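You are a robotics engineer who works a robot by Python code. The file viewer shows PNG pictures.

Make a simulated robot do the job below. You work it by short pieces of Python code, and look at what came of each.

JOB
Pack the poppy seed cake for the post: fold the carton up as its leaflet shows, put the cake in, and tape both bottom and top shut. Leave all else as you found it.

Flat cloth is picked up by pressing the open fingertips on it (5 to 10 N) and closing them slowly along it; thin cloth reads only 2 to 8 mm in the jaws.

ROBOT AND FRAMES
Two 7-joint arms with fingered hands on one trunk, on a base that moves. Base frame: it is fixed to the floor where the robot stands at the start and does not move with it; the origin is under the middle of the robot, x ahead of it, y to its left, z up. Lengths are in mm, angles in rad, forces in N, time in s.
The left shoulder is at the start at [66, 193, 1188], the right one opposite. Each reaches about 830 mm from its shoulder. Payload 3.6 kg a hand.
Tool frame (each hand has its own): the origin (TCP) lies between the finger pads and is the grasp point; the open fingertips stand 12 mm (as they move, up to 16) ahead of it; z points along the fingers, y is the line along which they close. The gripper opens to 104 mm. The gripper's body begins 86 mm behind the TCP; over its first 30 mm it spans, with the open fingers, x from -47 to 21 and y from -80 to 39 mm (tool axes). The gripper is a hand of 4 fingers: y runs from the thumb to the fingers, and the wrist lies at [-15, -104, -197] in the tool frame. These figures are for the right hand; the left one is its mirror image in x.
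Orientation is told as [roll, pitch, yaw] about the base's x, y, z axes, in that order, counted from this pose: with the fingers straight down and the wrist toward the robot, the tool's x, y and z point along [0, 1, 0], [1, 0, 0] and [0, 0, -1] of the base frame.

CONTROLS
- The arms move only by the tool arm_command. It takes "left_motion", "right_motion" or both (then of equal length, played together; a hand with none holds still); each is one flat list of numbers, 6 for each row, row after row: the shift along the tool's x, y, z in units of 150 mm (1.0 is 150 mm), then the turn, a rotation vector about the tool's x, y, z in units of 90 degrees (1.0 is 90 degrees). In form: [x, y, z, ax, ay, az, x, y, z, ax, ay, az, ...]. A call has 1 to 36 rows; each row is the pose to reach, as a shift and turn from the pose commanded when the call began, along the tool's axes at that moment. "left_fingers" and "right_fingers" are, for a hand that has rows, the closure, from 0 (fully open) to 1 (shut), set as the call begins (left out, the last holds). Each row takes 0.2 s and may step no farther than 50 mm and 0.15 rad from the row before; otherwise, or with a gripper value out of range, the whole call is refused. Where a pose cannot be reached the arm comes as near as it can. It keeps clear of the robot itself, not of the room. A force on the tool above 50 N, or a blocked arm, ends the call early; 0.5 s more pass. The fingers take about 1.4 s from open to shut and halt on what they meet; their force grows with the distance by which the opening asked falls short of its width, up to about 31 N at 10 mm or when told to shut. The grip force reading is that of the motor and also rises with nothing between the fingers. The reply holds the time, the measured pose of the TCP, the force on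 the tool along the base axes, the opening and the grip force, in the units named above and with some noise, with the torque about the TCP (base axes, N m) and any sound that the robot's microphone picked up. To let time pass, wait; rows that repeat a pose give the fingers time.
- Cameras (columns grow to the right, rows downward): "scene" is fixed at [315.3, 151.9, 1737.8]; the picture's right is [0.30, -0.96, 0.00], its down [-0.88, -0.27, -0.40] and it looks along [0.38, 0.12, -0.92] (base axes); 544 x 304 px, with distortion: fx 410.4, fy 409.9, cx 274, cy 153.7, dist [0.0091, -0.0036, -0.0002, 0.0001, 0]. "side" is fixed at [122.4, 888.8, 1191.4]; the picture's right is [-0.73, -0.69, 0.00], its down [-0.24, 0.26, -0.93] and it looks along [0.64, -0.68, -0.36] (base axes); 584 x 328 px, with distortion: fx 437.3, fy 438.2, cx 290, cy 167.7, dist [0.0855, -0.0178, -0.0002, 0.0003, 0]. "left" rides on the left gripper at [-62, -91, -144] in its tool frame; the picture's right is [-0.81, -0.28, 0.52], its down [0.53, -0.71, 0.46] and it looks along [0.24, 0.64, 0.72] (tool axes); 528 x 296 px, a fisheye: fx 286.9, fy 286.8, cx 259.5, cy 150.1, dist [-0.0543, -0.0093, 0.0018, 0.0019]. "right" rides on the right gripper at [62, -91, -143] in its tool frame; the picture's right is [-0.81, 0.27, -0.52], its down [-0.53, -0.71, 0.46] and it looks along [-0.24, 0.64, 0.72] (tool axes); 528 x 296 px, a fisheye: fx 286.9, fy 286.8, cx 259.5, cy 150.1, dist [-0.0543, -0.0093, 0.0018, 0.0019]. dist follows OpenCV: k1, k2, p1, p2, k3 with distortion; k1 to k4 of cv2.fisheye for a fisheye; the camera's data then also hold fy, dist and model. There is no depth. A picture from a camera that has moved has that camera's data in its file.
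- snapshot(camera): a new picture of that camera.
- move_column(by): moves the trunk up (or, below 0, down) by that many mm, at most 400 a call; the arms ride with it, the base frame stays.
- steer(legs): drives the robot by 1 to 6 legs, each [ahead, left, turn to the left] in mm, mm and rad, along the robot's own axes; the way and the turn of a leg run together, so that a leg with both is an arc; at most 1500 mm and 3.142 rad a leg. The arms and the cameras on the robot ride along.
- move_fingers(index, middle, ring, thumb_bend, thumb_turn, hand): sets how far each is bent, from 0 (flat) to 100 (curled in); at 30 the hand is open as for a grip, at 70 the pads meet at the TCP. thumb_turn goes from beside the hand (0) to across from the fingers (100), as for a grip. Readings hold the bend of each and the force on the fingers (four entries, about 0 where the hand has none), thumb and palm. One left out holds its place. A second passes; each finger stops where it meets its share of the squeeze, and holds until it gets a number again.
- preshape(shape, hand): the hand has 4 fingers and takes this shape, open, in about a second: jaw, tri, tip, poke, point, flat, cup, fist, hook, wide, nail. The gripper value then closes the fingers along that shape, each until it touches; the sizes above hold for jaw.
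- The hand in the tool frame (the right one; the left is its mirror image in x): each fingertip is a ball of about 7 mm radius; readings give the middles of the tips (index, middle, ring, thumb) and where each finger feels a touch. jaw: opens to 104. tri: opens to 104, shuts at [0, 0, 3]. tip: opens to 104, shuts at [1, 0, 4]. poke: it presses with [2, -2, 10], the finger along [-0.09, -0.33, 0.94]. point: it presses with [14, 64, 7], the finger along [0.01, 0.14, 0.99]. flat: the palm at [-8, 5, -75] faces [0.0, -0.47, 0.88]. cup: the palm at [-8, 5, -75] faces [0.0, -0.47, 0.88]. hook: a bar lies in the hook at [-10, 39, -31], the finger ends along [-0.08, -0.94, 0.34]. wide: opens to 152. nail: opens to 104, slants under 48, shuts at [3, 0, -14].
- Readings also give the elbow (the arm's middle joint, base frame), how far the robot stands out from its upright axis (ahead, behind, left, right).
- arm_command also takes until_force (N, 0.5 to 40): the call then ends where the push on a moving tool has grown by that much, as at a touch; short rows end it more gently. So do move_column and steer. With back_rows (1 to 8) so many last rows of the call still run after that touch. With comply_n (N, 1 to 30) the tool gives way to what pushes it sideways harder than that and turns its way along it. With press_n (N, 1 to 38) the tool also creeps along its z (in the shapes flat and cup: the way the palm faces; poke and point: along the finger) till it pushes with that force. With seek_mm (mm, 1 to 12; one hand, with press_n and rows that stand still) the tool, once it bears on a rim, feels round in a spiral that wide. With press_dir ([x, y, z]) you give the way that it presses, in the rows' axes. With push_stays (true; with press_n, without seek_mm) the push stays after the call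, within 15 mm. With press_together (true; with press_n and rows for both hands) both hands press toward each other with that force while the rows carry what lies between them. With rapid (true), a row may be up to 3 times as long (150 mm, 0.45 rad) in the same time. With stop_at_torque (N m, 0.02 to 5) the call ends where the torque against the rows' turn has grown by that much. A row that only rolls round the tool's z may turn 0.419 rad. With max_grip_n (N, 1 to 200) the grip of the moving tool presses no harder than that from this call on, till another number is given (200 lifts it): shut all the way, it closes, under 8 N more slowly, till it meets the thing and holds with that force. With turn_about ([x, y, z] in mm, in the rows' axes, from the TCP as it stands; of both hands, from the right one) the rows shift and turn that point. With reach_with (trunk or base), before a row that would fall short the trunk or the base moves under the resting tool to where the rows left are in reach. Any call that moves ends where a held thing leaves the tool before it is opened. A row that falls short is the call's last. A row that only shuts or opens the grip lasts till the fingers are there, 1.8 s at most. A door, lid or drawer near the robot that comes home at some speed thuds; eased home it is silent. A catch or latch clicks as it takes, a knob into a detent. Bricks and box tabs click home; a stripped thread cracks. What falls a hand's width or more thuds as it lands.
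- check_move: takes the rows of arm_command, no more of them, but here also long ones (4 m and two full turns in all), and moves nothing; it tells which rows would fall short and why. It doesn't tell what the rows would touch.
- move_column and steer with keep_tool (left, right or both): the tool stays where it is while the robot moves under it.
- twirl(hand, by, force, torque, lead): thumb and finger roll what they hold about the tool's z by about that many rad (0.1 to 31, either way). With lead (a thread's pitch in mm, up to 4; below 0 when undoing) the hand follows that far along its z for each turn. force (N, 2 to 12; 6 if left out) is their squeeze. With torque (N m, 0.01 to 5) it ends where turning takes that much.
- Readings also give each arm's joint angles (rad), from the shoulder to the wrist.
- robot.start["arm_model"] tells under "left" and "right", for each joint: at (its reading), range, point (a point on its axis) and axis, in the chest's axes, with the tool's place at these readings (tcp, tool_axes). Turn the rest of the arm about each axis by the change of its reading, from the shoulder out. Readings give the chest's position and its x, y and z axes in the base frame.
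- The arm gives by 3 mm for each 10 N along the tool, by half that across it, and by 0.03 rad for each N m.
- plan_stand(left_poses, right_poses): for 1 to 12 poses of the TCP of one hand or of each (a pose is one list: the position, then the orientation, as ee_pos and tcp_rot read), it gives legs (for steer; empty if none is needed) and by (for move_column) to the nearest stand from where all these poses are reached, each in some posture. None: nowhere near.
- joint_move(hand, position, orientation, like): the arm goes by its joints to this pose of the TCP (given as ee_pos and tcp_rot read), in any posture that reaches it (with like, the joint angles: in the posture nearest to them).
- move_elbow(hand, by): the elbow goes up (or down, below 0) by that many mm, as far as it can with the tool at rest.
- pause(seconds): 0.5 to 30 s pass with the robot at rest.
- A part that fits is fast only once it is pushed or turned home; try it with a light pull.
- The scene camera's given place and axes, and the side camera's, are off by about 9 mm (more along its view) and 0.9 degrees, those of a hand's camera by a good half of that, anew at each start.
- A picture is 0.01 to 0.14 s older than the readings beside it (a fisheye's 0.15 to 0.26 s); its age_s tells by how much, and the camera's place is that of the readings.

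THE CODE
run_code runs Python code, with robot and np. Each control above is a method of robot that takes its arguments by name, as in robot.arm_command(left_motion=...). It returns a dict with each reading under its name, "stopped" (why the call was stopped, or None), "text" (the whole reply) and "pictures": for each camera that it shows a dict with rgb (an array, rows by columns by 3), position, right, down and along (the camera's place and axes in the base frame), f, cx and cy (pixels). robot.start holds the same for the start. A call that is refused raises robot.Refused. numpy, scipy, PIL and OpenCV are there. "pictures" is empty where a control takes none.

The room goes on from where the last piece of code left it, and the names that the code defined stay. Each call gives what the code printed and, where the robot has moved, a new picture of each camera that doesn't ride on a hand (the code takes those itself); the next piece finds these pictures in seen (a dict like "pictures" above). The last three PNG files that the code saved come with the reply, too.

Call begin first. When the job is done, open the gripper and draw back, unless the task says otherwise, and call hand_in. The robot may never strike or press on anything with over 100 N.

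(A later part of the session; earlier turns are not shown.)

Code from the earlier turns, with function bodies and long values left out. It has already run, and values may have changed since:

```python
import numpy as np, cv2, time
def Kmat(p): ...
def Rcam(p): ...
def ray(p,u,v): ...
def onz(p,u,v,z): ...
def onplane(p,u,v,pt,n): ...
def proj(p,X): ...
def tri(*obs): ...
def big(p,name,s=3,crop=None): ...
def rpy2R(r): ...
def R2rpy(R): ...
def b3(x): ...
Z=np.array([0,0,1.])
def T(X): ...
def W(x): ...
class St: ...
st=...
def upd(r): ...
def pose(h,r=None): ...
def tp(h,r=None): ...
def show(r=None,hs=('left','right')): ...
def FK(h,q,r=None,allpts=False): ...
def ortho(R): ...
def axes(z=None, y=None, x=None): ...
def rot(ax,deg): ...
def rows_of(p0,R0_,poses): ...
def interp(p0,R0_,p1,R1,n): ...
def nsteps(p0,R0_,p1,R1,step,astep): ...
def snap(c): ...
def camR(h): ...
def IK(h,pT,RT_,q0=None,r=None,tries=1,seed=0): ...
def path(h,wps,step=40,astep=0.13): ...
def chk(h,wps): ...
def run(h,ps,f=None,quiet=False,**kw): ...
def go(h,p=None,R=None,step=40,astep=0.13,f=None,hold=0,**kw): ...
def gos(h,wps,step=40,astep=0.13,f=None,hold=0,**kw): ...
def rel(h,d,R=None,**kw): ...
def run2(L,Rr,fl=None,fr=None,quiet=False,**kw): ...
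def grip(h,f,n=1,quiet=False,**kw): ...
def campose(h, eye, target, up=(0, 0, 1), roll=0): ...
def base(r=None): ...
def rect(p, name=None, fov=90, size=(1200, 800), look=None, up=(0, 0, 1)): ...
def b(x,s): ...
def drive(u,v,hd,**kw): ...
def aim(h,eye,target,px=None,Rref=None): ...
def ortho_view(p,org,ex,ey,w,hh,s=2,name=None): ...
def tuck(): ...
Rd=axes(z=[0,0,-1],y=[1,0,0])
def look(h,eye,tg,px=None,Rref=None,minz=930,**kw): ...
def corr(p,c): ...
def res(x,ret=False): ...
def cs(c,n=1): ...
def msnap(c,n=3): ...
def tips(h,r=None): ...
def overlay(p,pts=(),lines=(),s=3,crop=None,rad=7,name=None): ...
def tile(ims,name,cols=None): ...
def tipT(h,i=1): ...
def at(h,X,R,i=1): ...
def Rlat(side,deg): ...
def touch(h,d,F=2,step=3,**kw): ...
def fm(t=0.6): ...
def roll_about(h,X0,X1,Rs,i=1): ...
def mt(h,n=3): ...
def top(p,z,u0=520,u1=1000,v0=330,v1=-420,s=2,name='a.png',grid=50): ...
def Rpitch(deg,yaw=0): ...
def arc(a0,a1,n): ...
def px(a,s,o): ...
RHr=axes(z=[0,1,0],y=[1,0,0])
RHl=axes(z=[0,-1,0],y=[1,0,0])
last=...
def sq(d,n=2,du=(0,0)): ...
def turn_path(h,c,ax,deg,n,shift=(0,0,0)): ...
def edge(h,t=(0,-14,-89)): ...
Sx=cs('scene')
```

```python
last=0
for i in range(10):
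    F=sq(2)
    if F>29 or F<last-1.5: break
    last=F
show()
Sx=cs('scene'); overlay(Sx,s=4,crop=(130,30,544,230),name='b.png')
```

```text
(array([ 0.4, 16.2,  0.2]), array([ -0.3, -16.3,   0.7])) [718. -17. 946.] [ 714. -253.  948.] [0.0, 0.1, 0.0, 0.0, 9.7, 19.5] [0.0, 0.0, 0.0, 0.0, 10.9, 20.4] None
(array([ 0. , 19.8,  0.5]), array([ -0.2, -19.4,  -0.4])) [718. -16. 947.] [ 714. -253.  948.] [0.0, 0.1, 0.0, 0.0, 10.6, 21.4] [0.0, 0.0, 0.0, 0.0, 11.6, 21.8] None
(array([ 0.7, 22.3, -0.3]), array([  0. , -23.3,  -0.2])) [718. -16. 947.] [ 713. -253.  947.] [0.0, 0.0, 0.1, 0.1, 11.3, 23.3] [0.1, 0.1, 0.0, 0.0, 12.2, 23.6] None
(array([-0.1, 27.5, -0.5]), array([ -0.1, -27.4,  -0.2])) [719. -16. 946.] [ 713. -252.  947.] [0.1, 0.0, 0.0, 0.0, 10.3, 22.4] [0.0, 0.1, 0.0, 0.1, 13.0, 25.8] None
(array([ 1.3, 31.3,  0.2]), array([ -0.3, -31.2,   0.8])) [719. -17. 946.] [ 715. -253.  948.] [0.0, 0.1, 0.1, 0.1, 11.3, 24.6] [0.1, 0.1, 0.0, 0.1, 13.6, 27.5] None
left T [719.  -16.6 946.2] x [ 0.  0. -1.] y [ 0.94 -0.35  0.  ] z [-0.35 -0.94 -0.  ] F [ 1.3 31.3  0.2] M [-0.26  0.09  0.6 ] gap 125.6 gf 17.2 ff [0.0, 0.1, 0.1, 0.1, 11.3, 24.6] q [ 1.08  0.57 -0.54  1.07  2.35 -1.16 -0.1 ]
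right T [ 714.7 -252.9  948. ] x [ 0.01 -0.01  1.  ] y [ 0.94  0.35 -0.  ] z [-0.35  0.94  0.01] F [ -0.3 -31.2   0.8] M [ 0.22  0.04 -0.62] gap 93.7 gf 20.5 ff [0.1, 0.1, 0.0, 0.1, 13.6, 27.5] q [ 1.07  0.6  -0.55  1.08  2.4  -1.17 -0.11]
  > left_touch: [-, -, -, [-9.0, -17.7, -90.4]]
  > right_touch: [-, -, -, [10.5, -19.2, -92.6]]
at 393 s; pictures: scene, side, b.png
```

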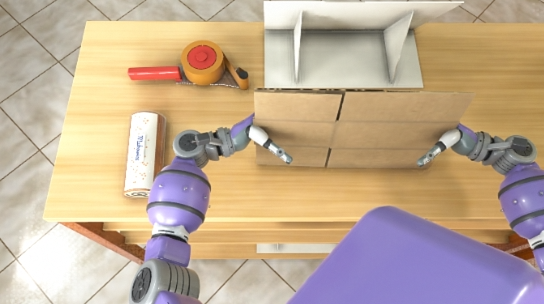

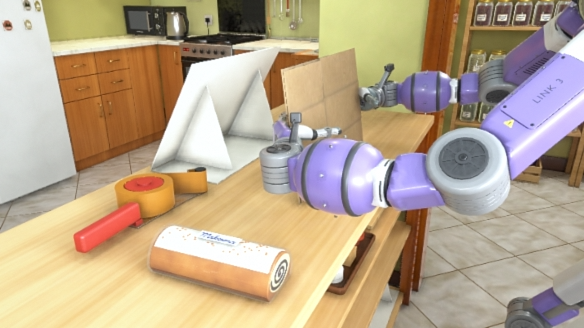

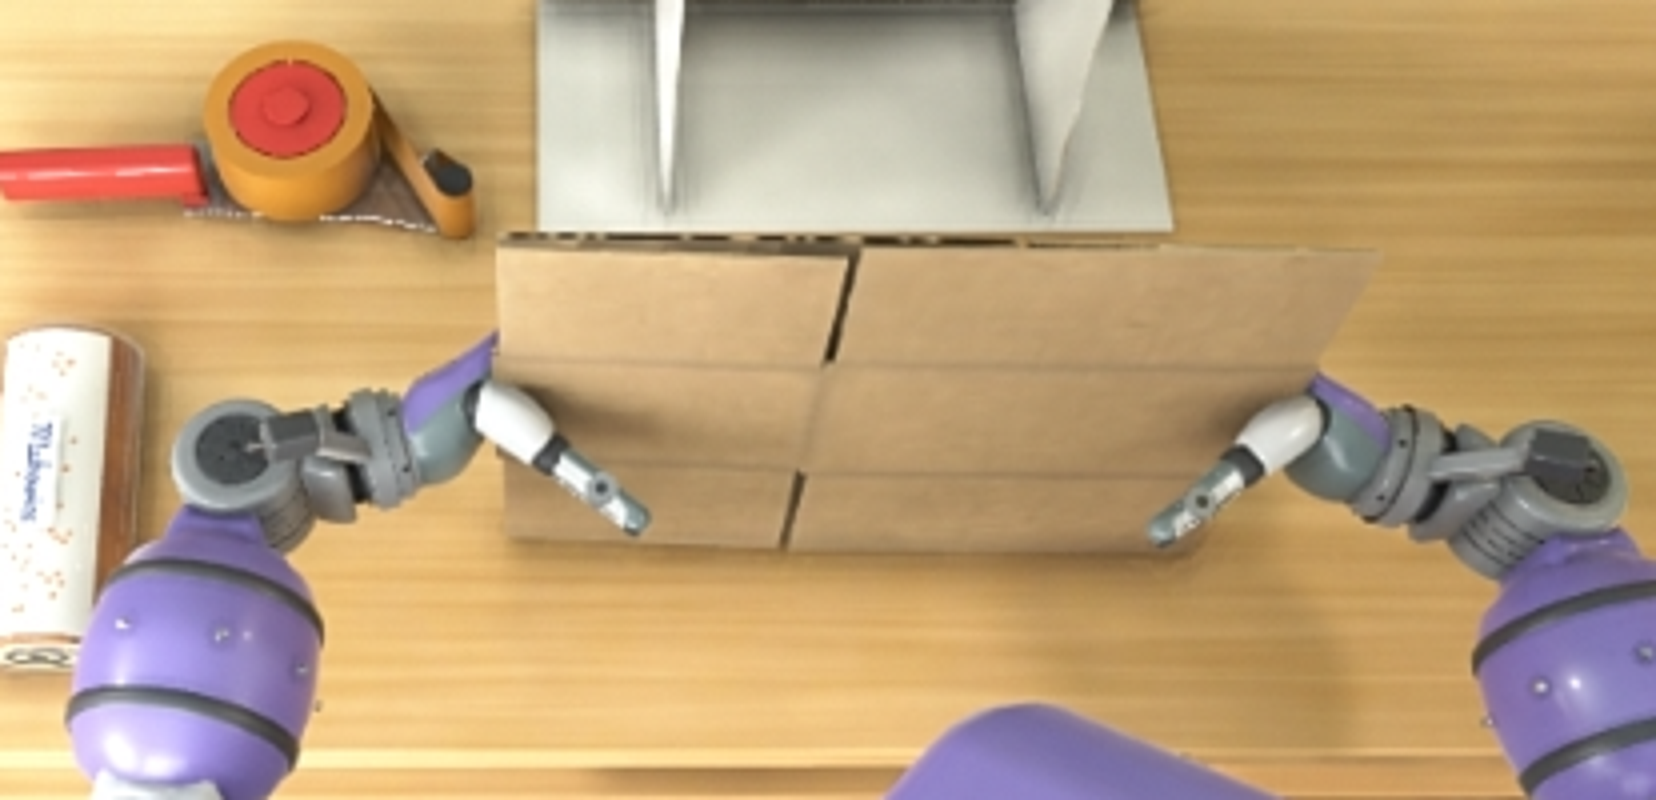

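```python
sq(-12,8); sq(-3,3)
r=run2(turn_path('left',edge('left'),Z,21,11),turn_path('right',edge('right'),Z,-21,11),quiet=True); print(fm())
for h in ('left','right'): upd(robot.move_fingers(index=48,middle=48,ring=48,hand=h)); print(st.r[h+'_fingertips'],st.r[h+'_bend'])
F=sq(-3,3); F=sq(-3,3)
show()
Sx=cs('scene'); overlay(Sx,s=4,crop=(130,30,544,230),name='b.png')
```

```text
(array([ 0.3,  8.8, -0.1]), array([-0.5, -9.1,  0.7])) [716. -17. 946.] [ 713. -254.  948.] [0.1, 0.0, 0.0, 0.0, 8.9, 13.7] [0.0, 0.0, 0.0, 0.0, 11.0, 16.9] None
(array([1. , 2.3, 0.6]), array([ 0.1, -3.4, -0.2])) [715. -16. 946.] [ 712. -254.  948.] [0.1, 0.0, 0.1, 0.0, 7.7, 9.9] [0.1, 0.1, 0.0, 0.1, 9.7, 12.0] None
(array([-0.2,  4.9, -0.3]), array([-0.5, -4.7, -0.1]))
[[-7.0, 60.4, 2.4], [12.5, 72.3, 3.5], [28.6, 66.9, -1.3], [0.0, -56.2, 2.9]] [29.0, 22.0, 25.0, 33.0, 99.0]
[[6.9, 51.8, 5.2], [-12.0, 76.0, 2.6], [-28.7, 70.3, -2.8], [-1.3, -55.8, 3.4]] [34.0, 20.0, 22.0, 33.0, 98.0]
(array([-0.5,  0.9,  0.4]), array([ 0.1, -0.3, -0.1])) [748. -15. 946.] [ 744. -256.  948.] [0.0, 0.0, 0.0, 0.1, 0.8, 1.1] [0.0, 0.0, 0.0, 0.0, 1.6, 1.7] None
(array([ 0.4,  0.9, -0.5]), array([ 1.1, -1. , -0.2])) [748. -12. 946.] [ 743. -257.  947.] [0.1, 0.0, 0.0, 0.0, 0.0, 0.7] [0.0, 0.0, 0.0, 0.1, 0.0, 0.9] stopped in row 3 (left hand): the held thing left the tool; the commanded pose is now the measured one
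left T [747.7 -12.2 946.3] x [ 0.    0.01 -1.  ] y [ 1.   -0.02  0.  ] z [-0.02 -1.   -0.01] F [ 0.4  0.9 -0.5] M [-0.02 -0.04  0.01] gap 97.6 gf 0.3 ff [0.1, 0.0, 0.0, 0.0, 0.0, 0.7] q [ 0.9   0.61 -0.44  1.35  2.28 -0.72 -0.02]
right T [ 743.2 -257.3  946.7] x [ 0. -0.  1.] y [ 1.    0.02 -0.  ] z [-0.02  1.    0.  ] F [ 1.1 -1.  -0.2] M [-0.01  0.    0.01] gap 95.1 gf 0.3 ff [0.0, 0.0, 0.0, 0.1, 0.0, 0.9] q [ 0.9   0.65 -0.48  1.35  2.37 -0.72 -0.06]
at 407 s; pictures: scene, side, b.png
```

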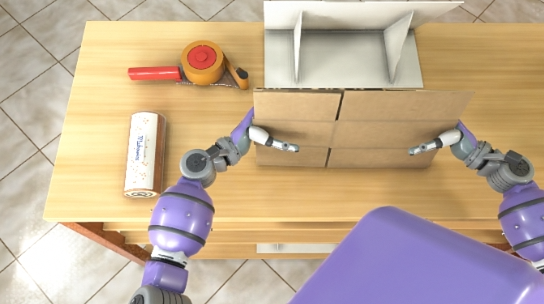

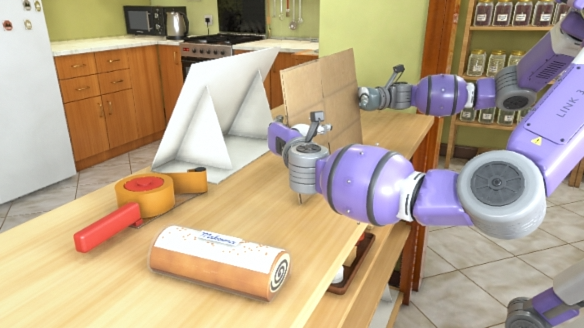

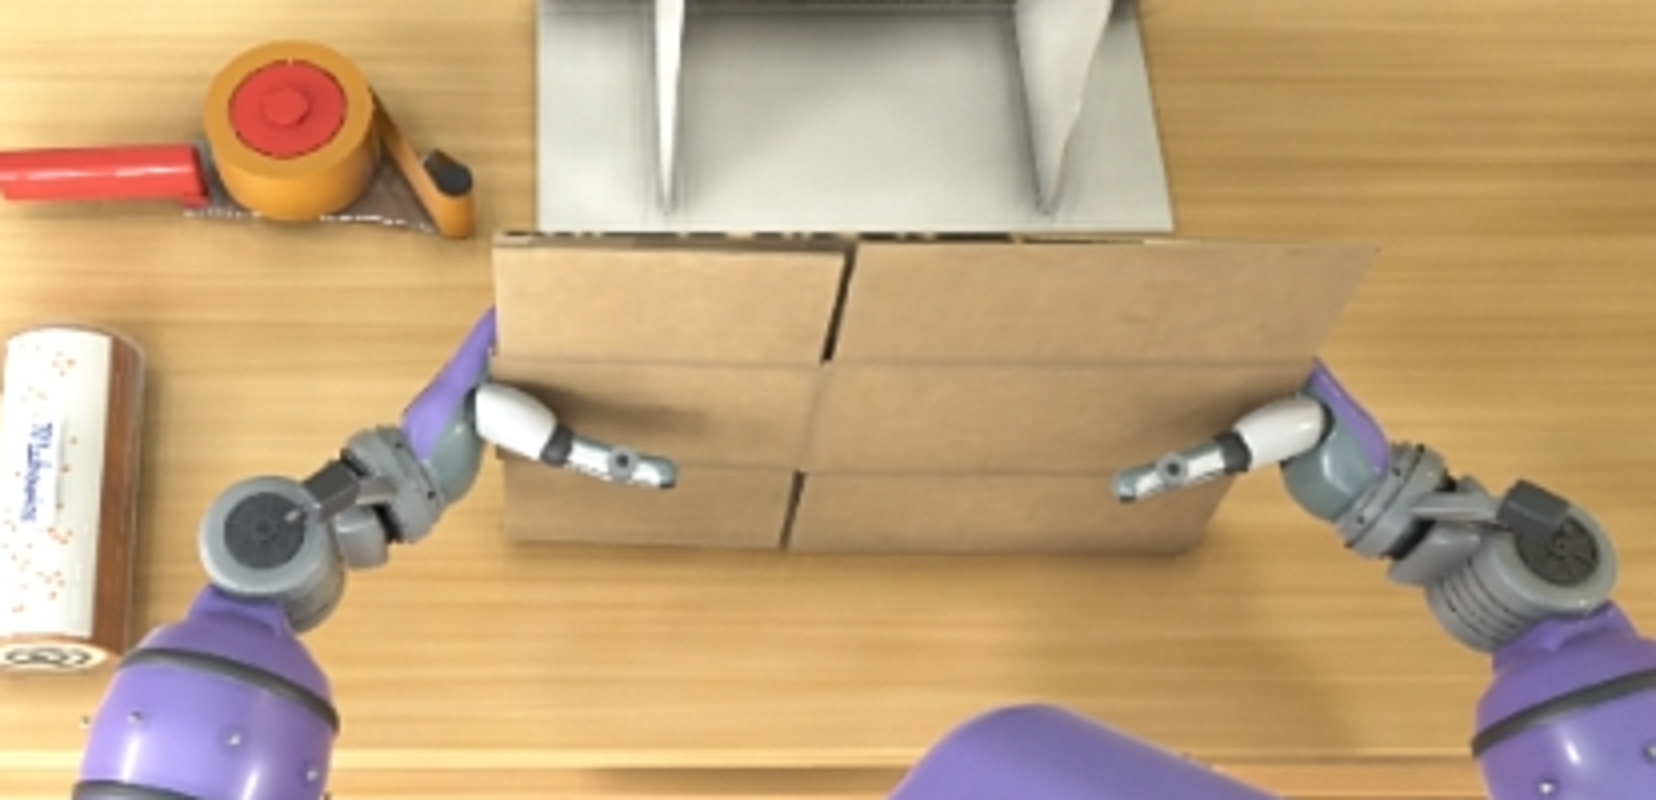

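```python
def both(fl=None,fr=None,n=6,**kw):
    a=dict(left_motion=[0.]*6*n,right_motion=[0.]*6*n)
    if fl is not None:a['left_fingers']=fl
    if fr is not None:a['right_fingers']=fr
    return upd(robot.arm_command(**a,**kw))
both(0.62,0.62,8,max_grip_n=10)
r=run2(path('left',[([738,10,946],RHl,6)]),path('right',[([738,-276,947],RHr,6)]),quiet=True)
both(1,1,8,max_grip_n=14); show(); print(st.r['left_fingertips'],st.r['right_fingertips'])
r=run2(path('left',[(tp('left')[0]+[0,0,6],None,3)]),path('right',[(tp('right')[0]+[0,0,6],None,3)]),quiet=True); print(fm(1))
r=run2(path('left',[(tp('left')[0]+[0,0,-12],None,8)]),path('right',[(tp('right')[0]+[0,0,-12],None,8)]),until_force=2); print(fm(1))
Sx=cs('scene'); overlay(Sx,s=4,crop=(130,30,544,230),name='b.png')
```

```text
left T [737.2   8.9 945.8] x [-0. -0. -1.] y [ 1.   -0.01  0.  ] z [-0.01 -1.    0.  ] F [-0.2  0.3  0.7] M [ 0.02 -0.02  0.  ] gap 1.6 gf 14.1 ff [10.5, 1.7, 2.8, 0.0, 14.8, 0.1] q [ 0.85  0.64 -0.39  1.37  2.31 -0.75 -0.03]
right T [ 738.1 -275.5  948.1] x [ 0. -0.  1.] y [ 1. -0. -0.] z [0. 1. 0.] F [ 0.1 -0.3  0. ] M [ 0.03 -0.02 -0.06] gap 1.9 gf 13.7 ff [9.5, 2.3, 2.4, 0.0, 14.1, 0.0] q [ 0.85  0.68 -0.43  1.37  2.38 -0.72 -0.07]
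  > left_touch: [[-8.5, 2.6, 4.9], [9.8, 0.0, 2.6], [28.6, -3.7, 0.9], [0.3, -8.8, 3.4]]
  > right_touch: [[7.4, 3.2, 4.5], [-9.4, -0.3, 3.0], [-27.8, -2.1, -0.1], [0.2, -7.8, 2.7]]
[[-7.2, 7.7, 5.4], [10.7, 4.6, 3.3], [28.4, 1.0, 0.5], [-0.6, -14.0, 3.3]] [[5.9, 8.7, 5.1], [-11.1, 5.9, 2.7], [-27.9, 2.7, -0.2], [1.5, -12.0, 3.2]]
(array([-0.2, -0.2, -0.7]), array([-0.2, -0.3,  0.2]))
left T [737.3   8.8 946.9] x [-0. -0. -1.] y [ 1.   -0.01  0.  ] z [-0.01 -1.    0.  ] F [ 0.6 -0.6  0.8] M [-0.04 -0.05  0.01] gap 0.9 gf 14.4 ff [9.9, 0.4, 4.1, 0.0, 14.3, 0.0] q [ 0.84  0.64 -0.39  1.37  2.31 -0.75 -0.03]
right T [ 739.1 -276.   947.6] x [ 0. -0.  1.] y [ 1. -0. -0.] z [0. 1. 0.] F [-0.4 -0.2  1.1] M [0.   0.   0.01] gap 2.0 gf 14.2 ff [10.1, 2.4, 2.5, 0.1, 15.0, 0.0] q [ 0.85  0.68 -0.43  1.37  2.38 -0.73 -0.06]
STOPPED: stopped in row 7 (left hand): the force on the tool changed by as much as was asked; the commanded pose now lies on the row's line, as far along as the tool got
  > left_touch: [[-6.4, 2.8, 5.8], [9.9, 0.0, 3.6], [27.0, -3.5, -0.4], [0.0, -8.6, 2.8]]
  > right_touch: [[7.1, 2.5, 4.1], [-10.2, -0.1, 2.5], [-28.0, -3.8, -0.2], [-0.4, -8.5, 3.0]]
(array([ 0.4, -0.2,  0.5]), array([ 0.5, -0.5, -0.9]))
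at 419 s; pictures: scene, side, b.png
```

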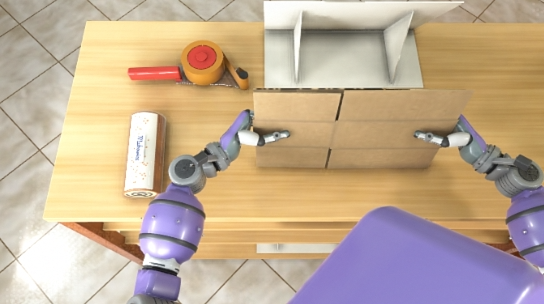

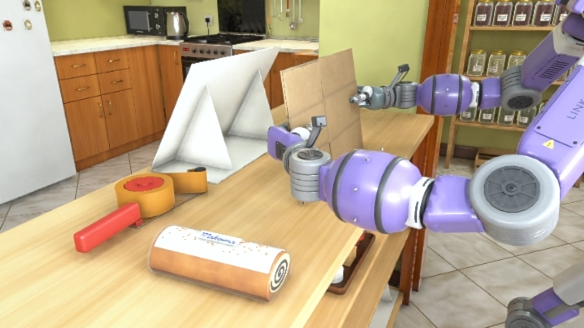

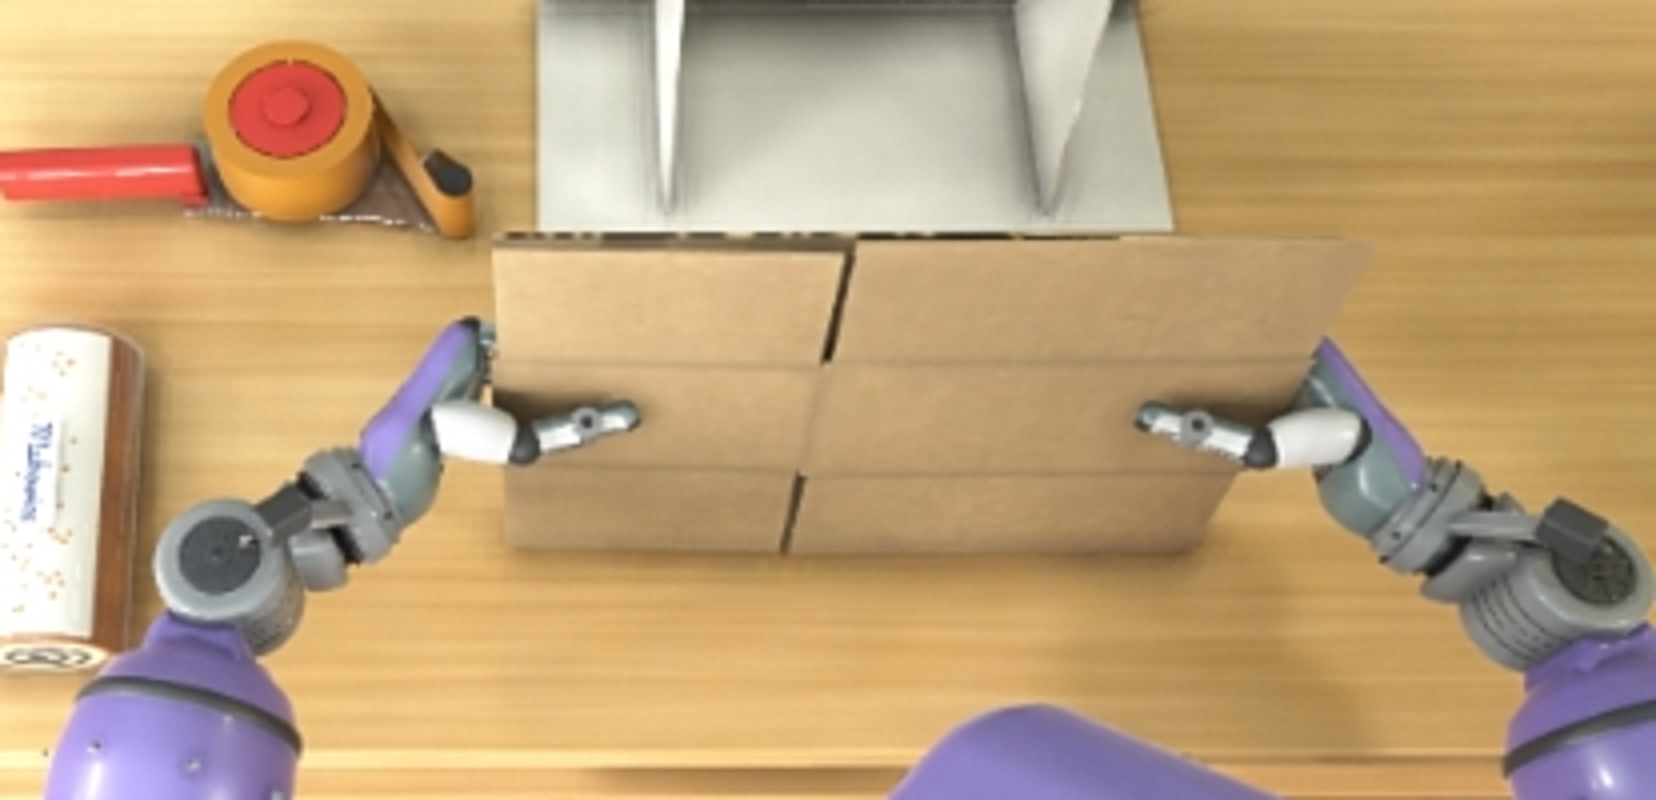

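```python
r=run2(path('left',[(tp('left')[0]+[0,0,8],None,3)]),path('right',[(tp('right')[0]+[0,0,8],None,3)]),quiet=True)
c=(tp('left')[0]+tp('right')[0])/2
r=run2(turn_path('left',c,[0,1,0],-10,6),turn_path('right',c,[0,1,0],-10,6),quiet=True)
r=run2(path('left',[(tp('left')[0]+[0,0,-12],None,8)]),path('right',[(tp('right')[0]+[0,0,-12],None,8)]),until_force=3); print(fm(1))
grip('right',1,max_grip_n=22,quiet=True)
grip('left',0.2,n=6,quiet=True)
p,R=tp('left')
gos('left',[(p+[0,45,0],None),(p+[0,45,200],None)],step=25)
Sx=cs('scene'); Dx=cs('side'); tile([overlay(Sx,s=4,crop=(200,30,544,200)),overlay(Dx,s=4,crop=(200,20,544,230))],'b.png',1)
```

```text
left T [737.4   9.5 948. ] x [ 0.17 -0.   -0.99] y [ 0.99 -0.    0.17] z [-0. -1.  0.] F [0.5 0.4 0.4] M [-0.03 -0.01  0.02] gap 0.6 gf 14.1 ff [10.7, 0.7, 3.5, 0.1, 14.8, 0.0] q [ 0.83  0.54 -0.29  1.3   2.33 -0.85 -0.25]
right T [ 738.4 -275.8  949. ] x [-0.17 -0.    0.99] y [ 0.99 -0.    0.17] z [0. 1. 0.] F [0.  0.  1.4] M [ 0.06 -0.02 -0.02] gap 2.1 gf 14.1 ff [9.4, 3.6, 2.6, 0.0, 15.7, 0.0] q [ 0.83  0.58 -0.32  1.3   2.39 -0.83 -0.28]
STOPPED: stopped in row 7 (left hand): the force on the tool changed by as much as was asked; the commanded pose now lies on the row's line, as far along as the tool got
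  > left_touch: [[-8.2, 2.4, 5.1], [10.7, 0.0, 3.3], [28.2, -2.5, -0.4], [0.7, -7.3, 2.5]]
  > right_touch: [[6.6, 2.2, 4.8], [-9.7, 0.4, 4.5], [-27.0, -2.6, 0.2], [-1.4, -8.0, 3.2]]
(array([ 0.5, -0.3, -0.3]), array([ 0.1, -0.1,  1.4]))
left T [ 738.2   53.9 1147.5] x [ 0.17 -0.   -0.99] y [ 0.99 -0.    0.17] z [-0. -1.  0.] F [0.7 0.5 0.5] M [0.04 0.02 0.  ] gap 83.6 gf 0.0 ff [0.1, 0.1, 0.0, 0.0, 0.0, 0.1] q [ 1.05  0.88 -0.32  1.61  2.29 -0.71  0.29]
  > right_touch: [[6.3, 3.0, 4.9], [-9.6, 0.6, 3.1], [-25.5, -1.6, -0.1], [-0.4, -8.3, 3.9]]
at 431 s; pictures: scene, side, b.png
```

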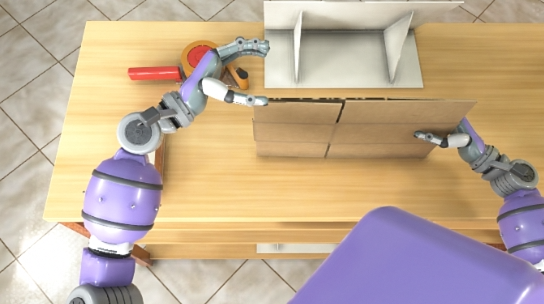

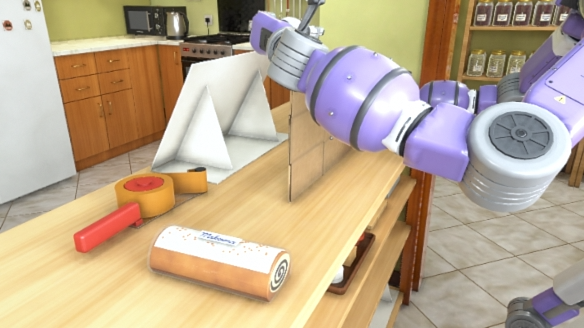

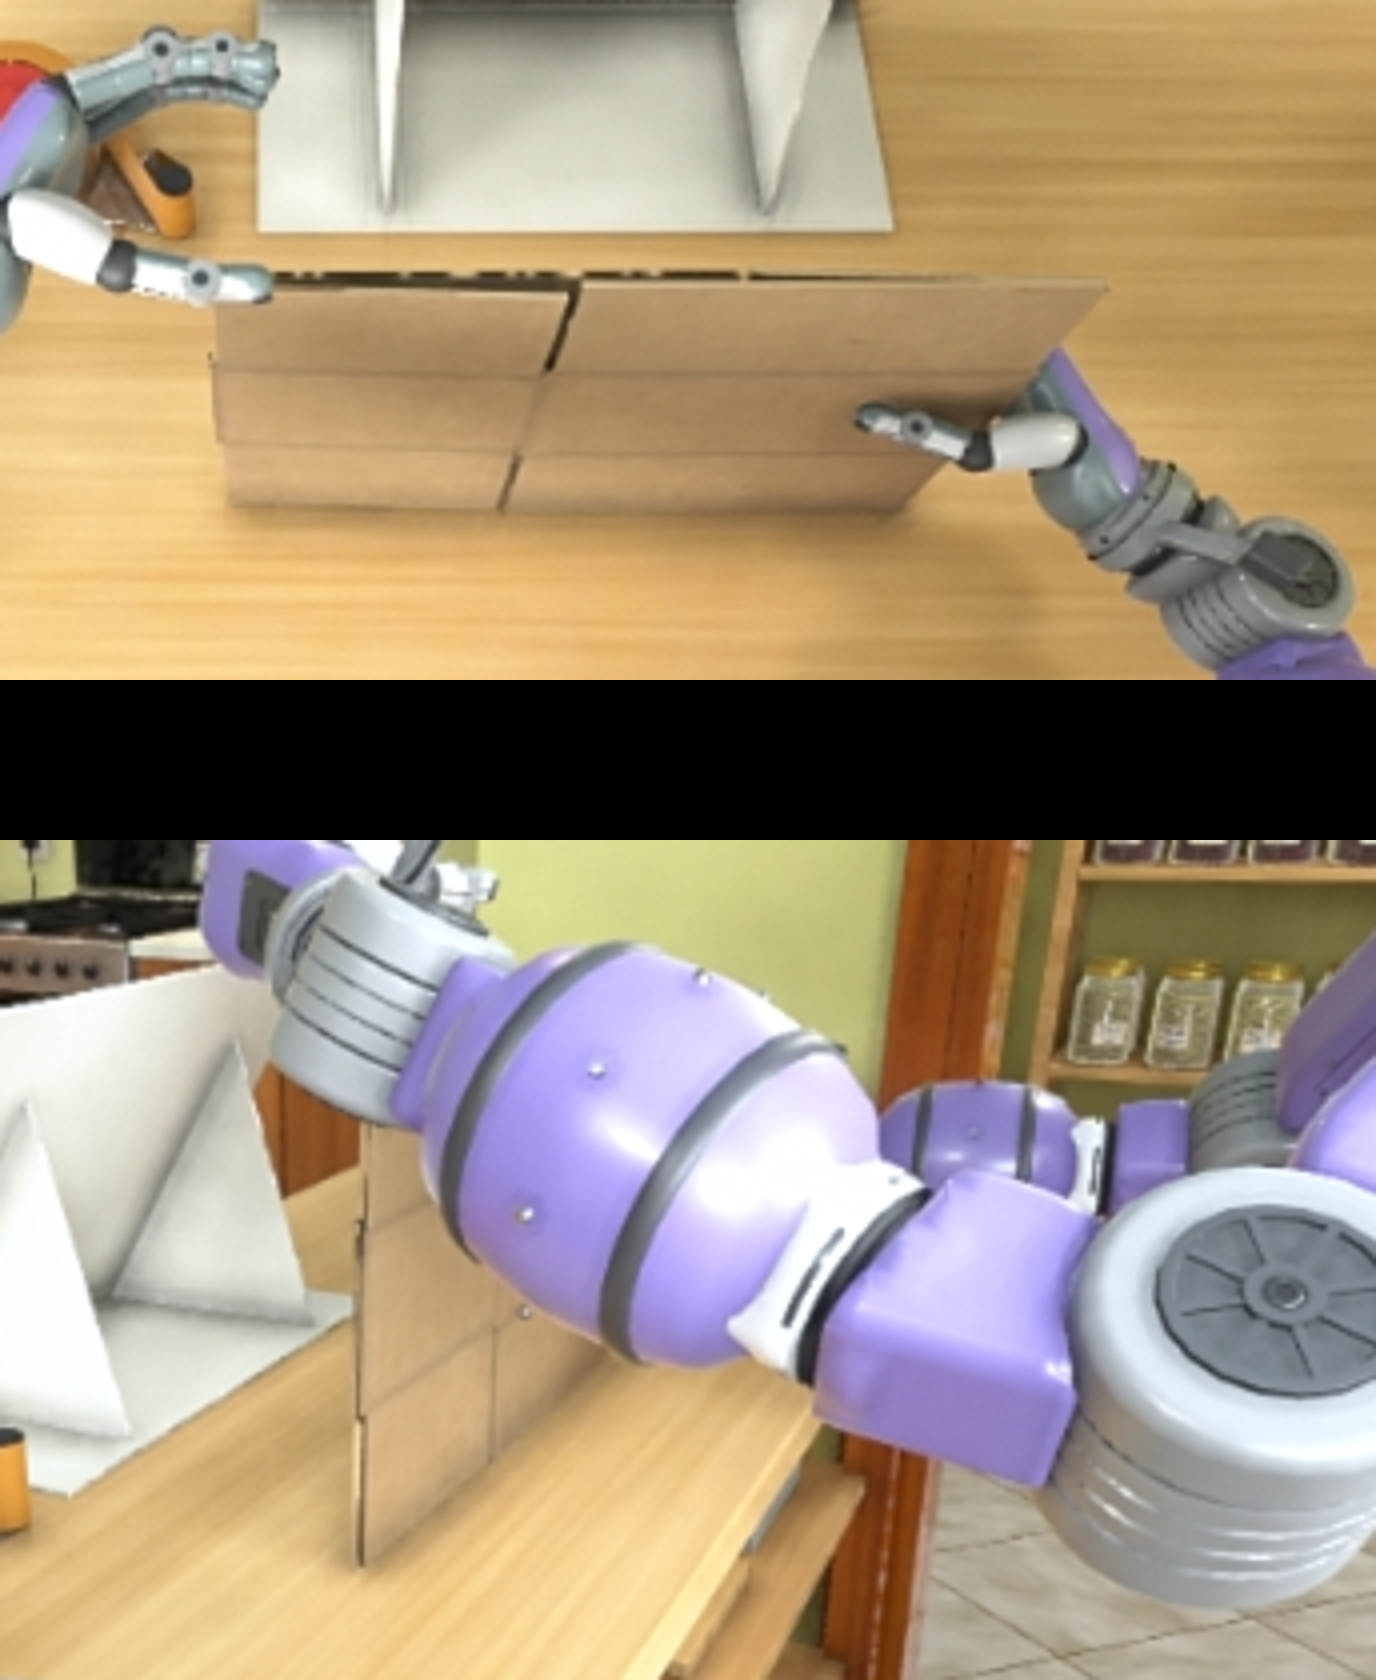

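```python
w=[([790,40,1160],Rpitch(20,-20)),([826,30,1125],Rd)]
print(chk('left',w)); gos('left',w); robot.pause(seconds=0.5)
Lx=cs('left',3); Sx=cs('scene')
tile([top(Lx,1069,u0=690,u1=790,v0=110,v1=-250,s=4,name=None,grid=20),overlay(Lx,s=2.5)],'b.png',1)
```

```text
['every row is in reach']
left T [ 826.6   30.2 1124.4] x [-0.  1. -0.] y [ 1.  0. -0.] z [-0. -0. -1.] F [0.3 0.1 0.2] M [-0.   -0.01  0.01] gap 83.6 gf 0.0 ff [0.0, 0.0, 0.0, 0.0, 0.1, 0.0] q [ 2.01  0.53 -1.08  1.31  1.   -1.53  0.65]
  > right_touch: [[7.4, 3.3, 4.5], [-10.2, 0.0, 3.3], [-25.7, -2.0, 0.3], [-0.7, -8.1, 2.9]]
at 435 s; pictures: scene, side, b.png
```

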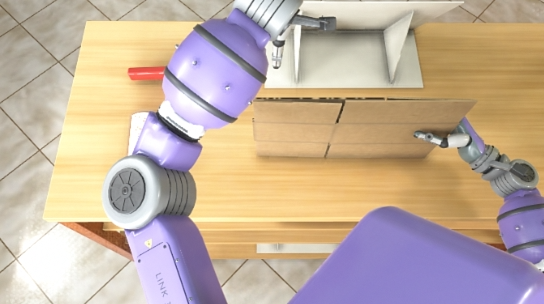

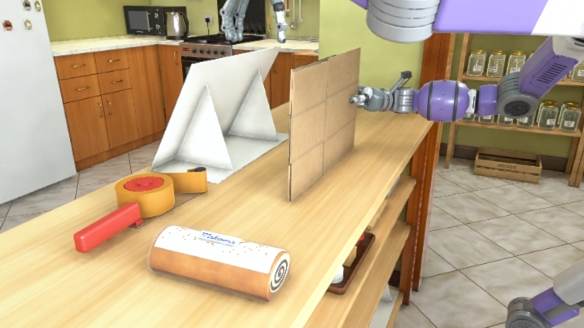

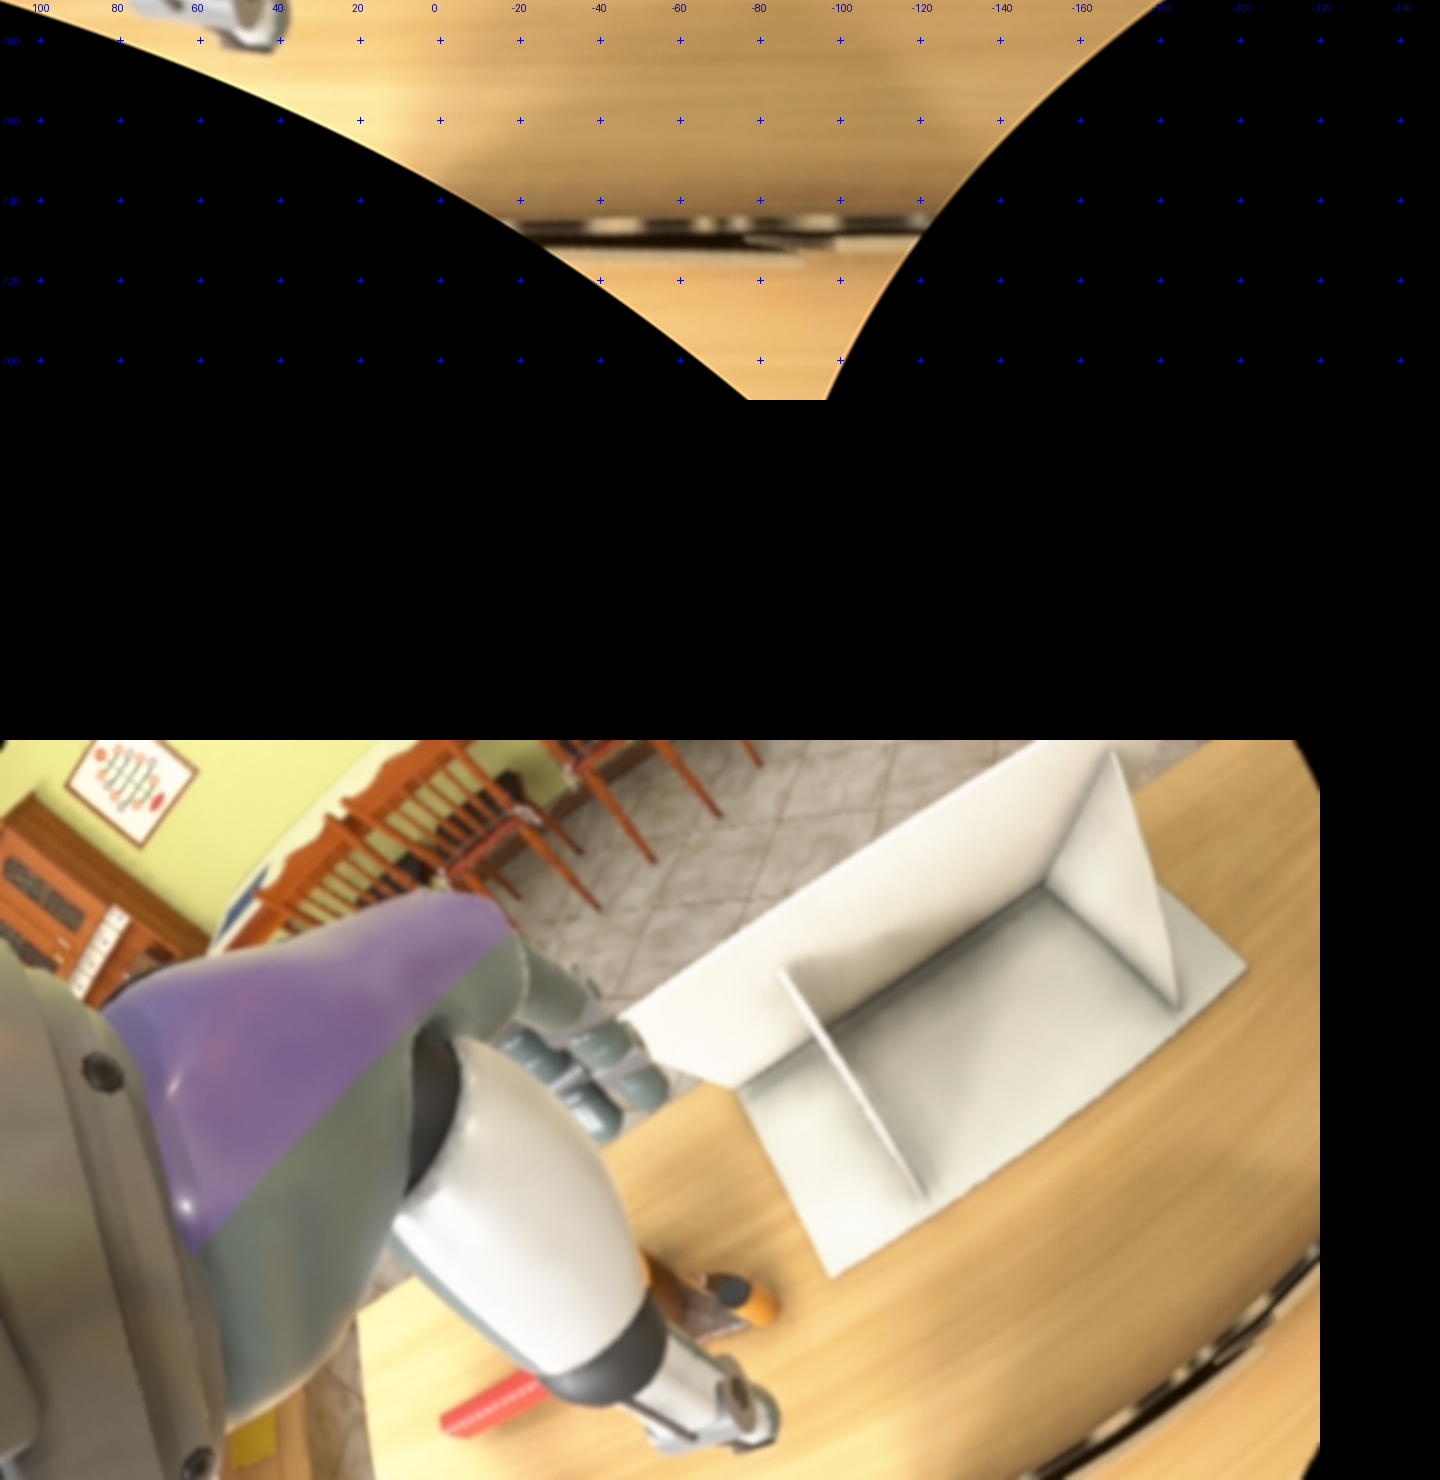

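```python
grip('left',0.5,n=6,quiet=True); upd(robot.pause(seconds=1)); print(st.r['left_fingertips'])
Rq=Rpitch(9)
gos('left',[at('left',[726,-55,1110],Rq),at('left',[726,-55,1086],Rq)],step=25,quiet=True)
print(mt('left',2))
r=touch('left',[0,0,-16],2.5,1.2); print(mt('left',2),fm())
Lx=cs('left',2); Dx=cs('side',2)
tile([overlay(Lx,s=4,crop=(230,60,500,296)),overlay(Dx,s=8,crop=(270,20,390,130))],'b.png',2)
```

```text
[[-5.8, 32.8, 4.1], [11.9, 33.9, 4.0], [28.6, 34.4, -0.7], [-0.3, -33.7, 3.1]]
[[ 723.832  -71.737 1086.39 ]
 [ 724.771  -54.03  1086.677]
 [ 724.41   -37.337 1091.414]
 [ 657.945  -66.719 1077.051]]
left T [ 691.   -67.6 1074.4] x [-0.01  1.    0.  ] y [0.99 0.01 0.16] z [ 0.16  0.   -0.99] F [-0.1  0.4  0.6] M [ 0.01 -0.01  0.  ] gap 52.4 gf 0.1 ff [0.7, 0.2, 0.0, 0.0, 0.1, 0.0] q [ 1.88  0.59 -1.17  2.08  0.8  -1.74  1.26]
STOPPED: stopped in row 11 (left hand): the force on the tool changed by as much as was asked; the commanded pose now lies on the row's line, as far along as the tool got
  > left_touch: [[-10.0, 35.2, 11.7], -, -, -]
  > right_touch: [[6.8, 3.3, 5.0], [-10.1, 0.0, 3.4], [-26.9, -1.3, 0.2], [0.2, -7.9, 2.9]]
[[ 724.133  -73.297 1075.706]
 [ 725.071  -55.589 1075.996]
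 [ 724.701  -38.896 1080.732]
 [ 658.265  -68.278 1066.236]] (array([-0.1,  0.1,  1.4]), array([-0.4, -0.6, -1.4]))
at 445 s; pictures: scene, side
```

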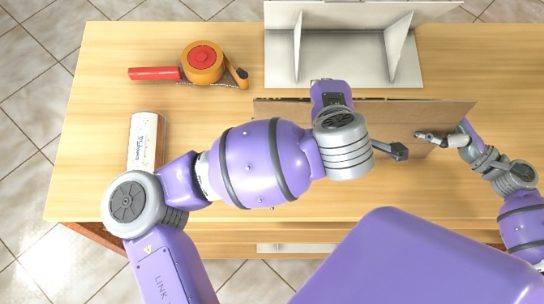

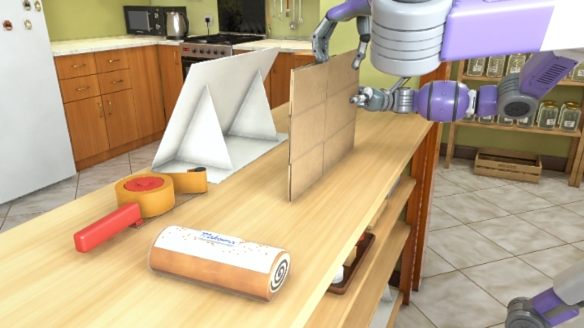

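```python
def vw(name='b.png',lc=(230,60,460,250),dc=(270,20,390,120)):
    Lx=cs('left',2); Dx=cs('side',2)
    tile([overlay(Lx,s=4,crop=lc),overlay(Dx,s=7,crop=dc)],name,2); return Lx,Dx
vw()
```

```text
at 445 s; pictures: b.png
```

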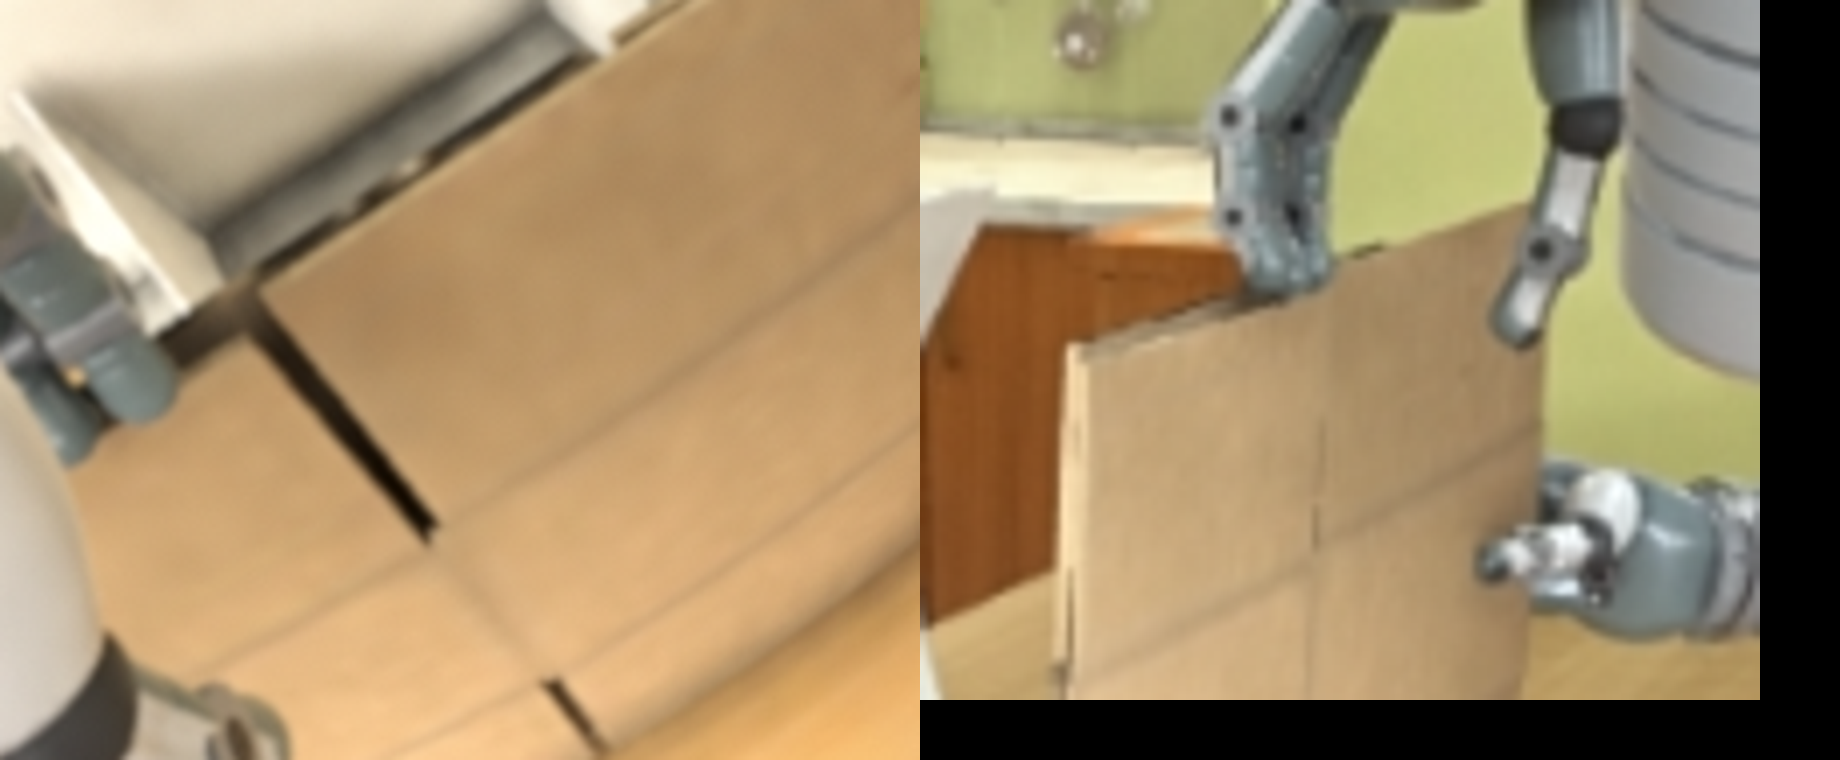

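```python
c=(tips('left')[0]+tips('left')[1])/2
r=run('left',turn_path('left',c,[0,1,0],-17,6,shift=(0,0,1)),quiet=True); print(tips('left'),fm())
r=touch('left',[0,0,-6],3,1); print(mt('left',1),fm())
r=rel('left',[-12,0,-2],step=1.5); print(mt('left',1),fm())
vw()
```

```text
[[ 724.234  -72.518 1077.584]
 [ 725.138  -54.817 1078.19 ]
 [ 723.476  -38.128 1082.659]
 [ 664.105  -67.098 1049.147]] (array([ 0.2, -0.2,  0. ]), array([ 0.1, -1.2, -0.5]))
left T [ 692.4  -67.1 1065.8] x [-0.  1.  0.] y [0.9  0.   0.44] z [ 0.44  0.   -0.9 ] F [0.9 0.1 2.6] M [ 0.06 -0.1  -0.05] gap 52.8 gf 0.0 ff [0.1, 3.0, 0.1, 0.0, 0.0, 0.0] q [ 1.79  0.65 -1.28  2.27  0.39 -1.7   1.37]
STOPPED: stopped in row 6 (left hand): the force on the tool changed by as much as was asked; the commanded pose now lies on the row's line, as far along as the tool got
  > left_touch: [-, [10.5, 31.9, 12.1], -, -]
  > right_touch: [[5.7, 3.1, 4.2], [-9.9, -0.5, 2.4], [-25.7, -1.8, -0.1], [0.7, -8.1, 2.4]]
[[ 723.594  -73.164 1076.846]
 [ 724.497  -55.463 1077.455]
 [ 722.826  -38.774 1081.92 ]
 [ 663.522  -67.744 1048.289]] (array([-0.1,  0.3,  3.8]), array([-0.6, -0.5, -0.8]))
left T [ 680.   -67.7 1064.7] x [-0.  1.  0.] y [0.9  0.   0.45] z [ 0.45  0.   -0.9 ] F [ 0.  -0.5  4.4] M [ 0.04 -0.11 -0.02] gap 52.4 gf 0.0 ff [0.0, 4.3, 0.1, 0.0, 0.0, 0.0] q [ 1.78  0.65 -1.28  2.32  0.39 -1.73  1.39]
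  > left_touch: [-, [10.2, 32.0, 12.1], -, -]
  > right_touch: [[5.4, 2.6, 3.2], [-8.9, 0.8, 3.1], [-27.3, -0.8, -0.2], [0.4, -8.0, 3.1]]
[[ 711.271  -73.301 1075.629]
 [ 712.139  -55.599 1076.273]
 [ 710.424  -38.922 1080.762]
 [ 651.275  -67.943 1046.903]] (array([0. , 0.1, 4.7]), array([0.3, 1. , 0.9]))
at 454 s; pictures: scene, side, b.png
```

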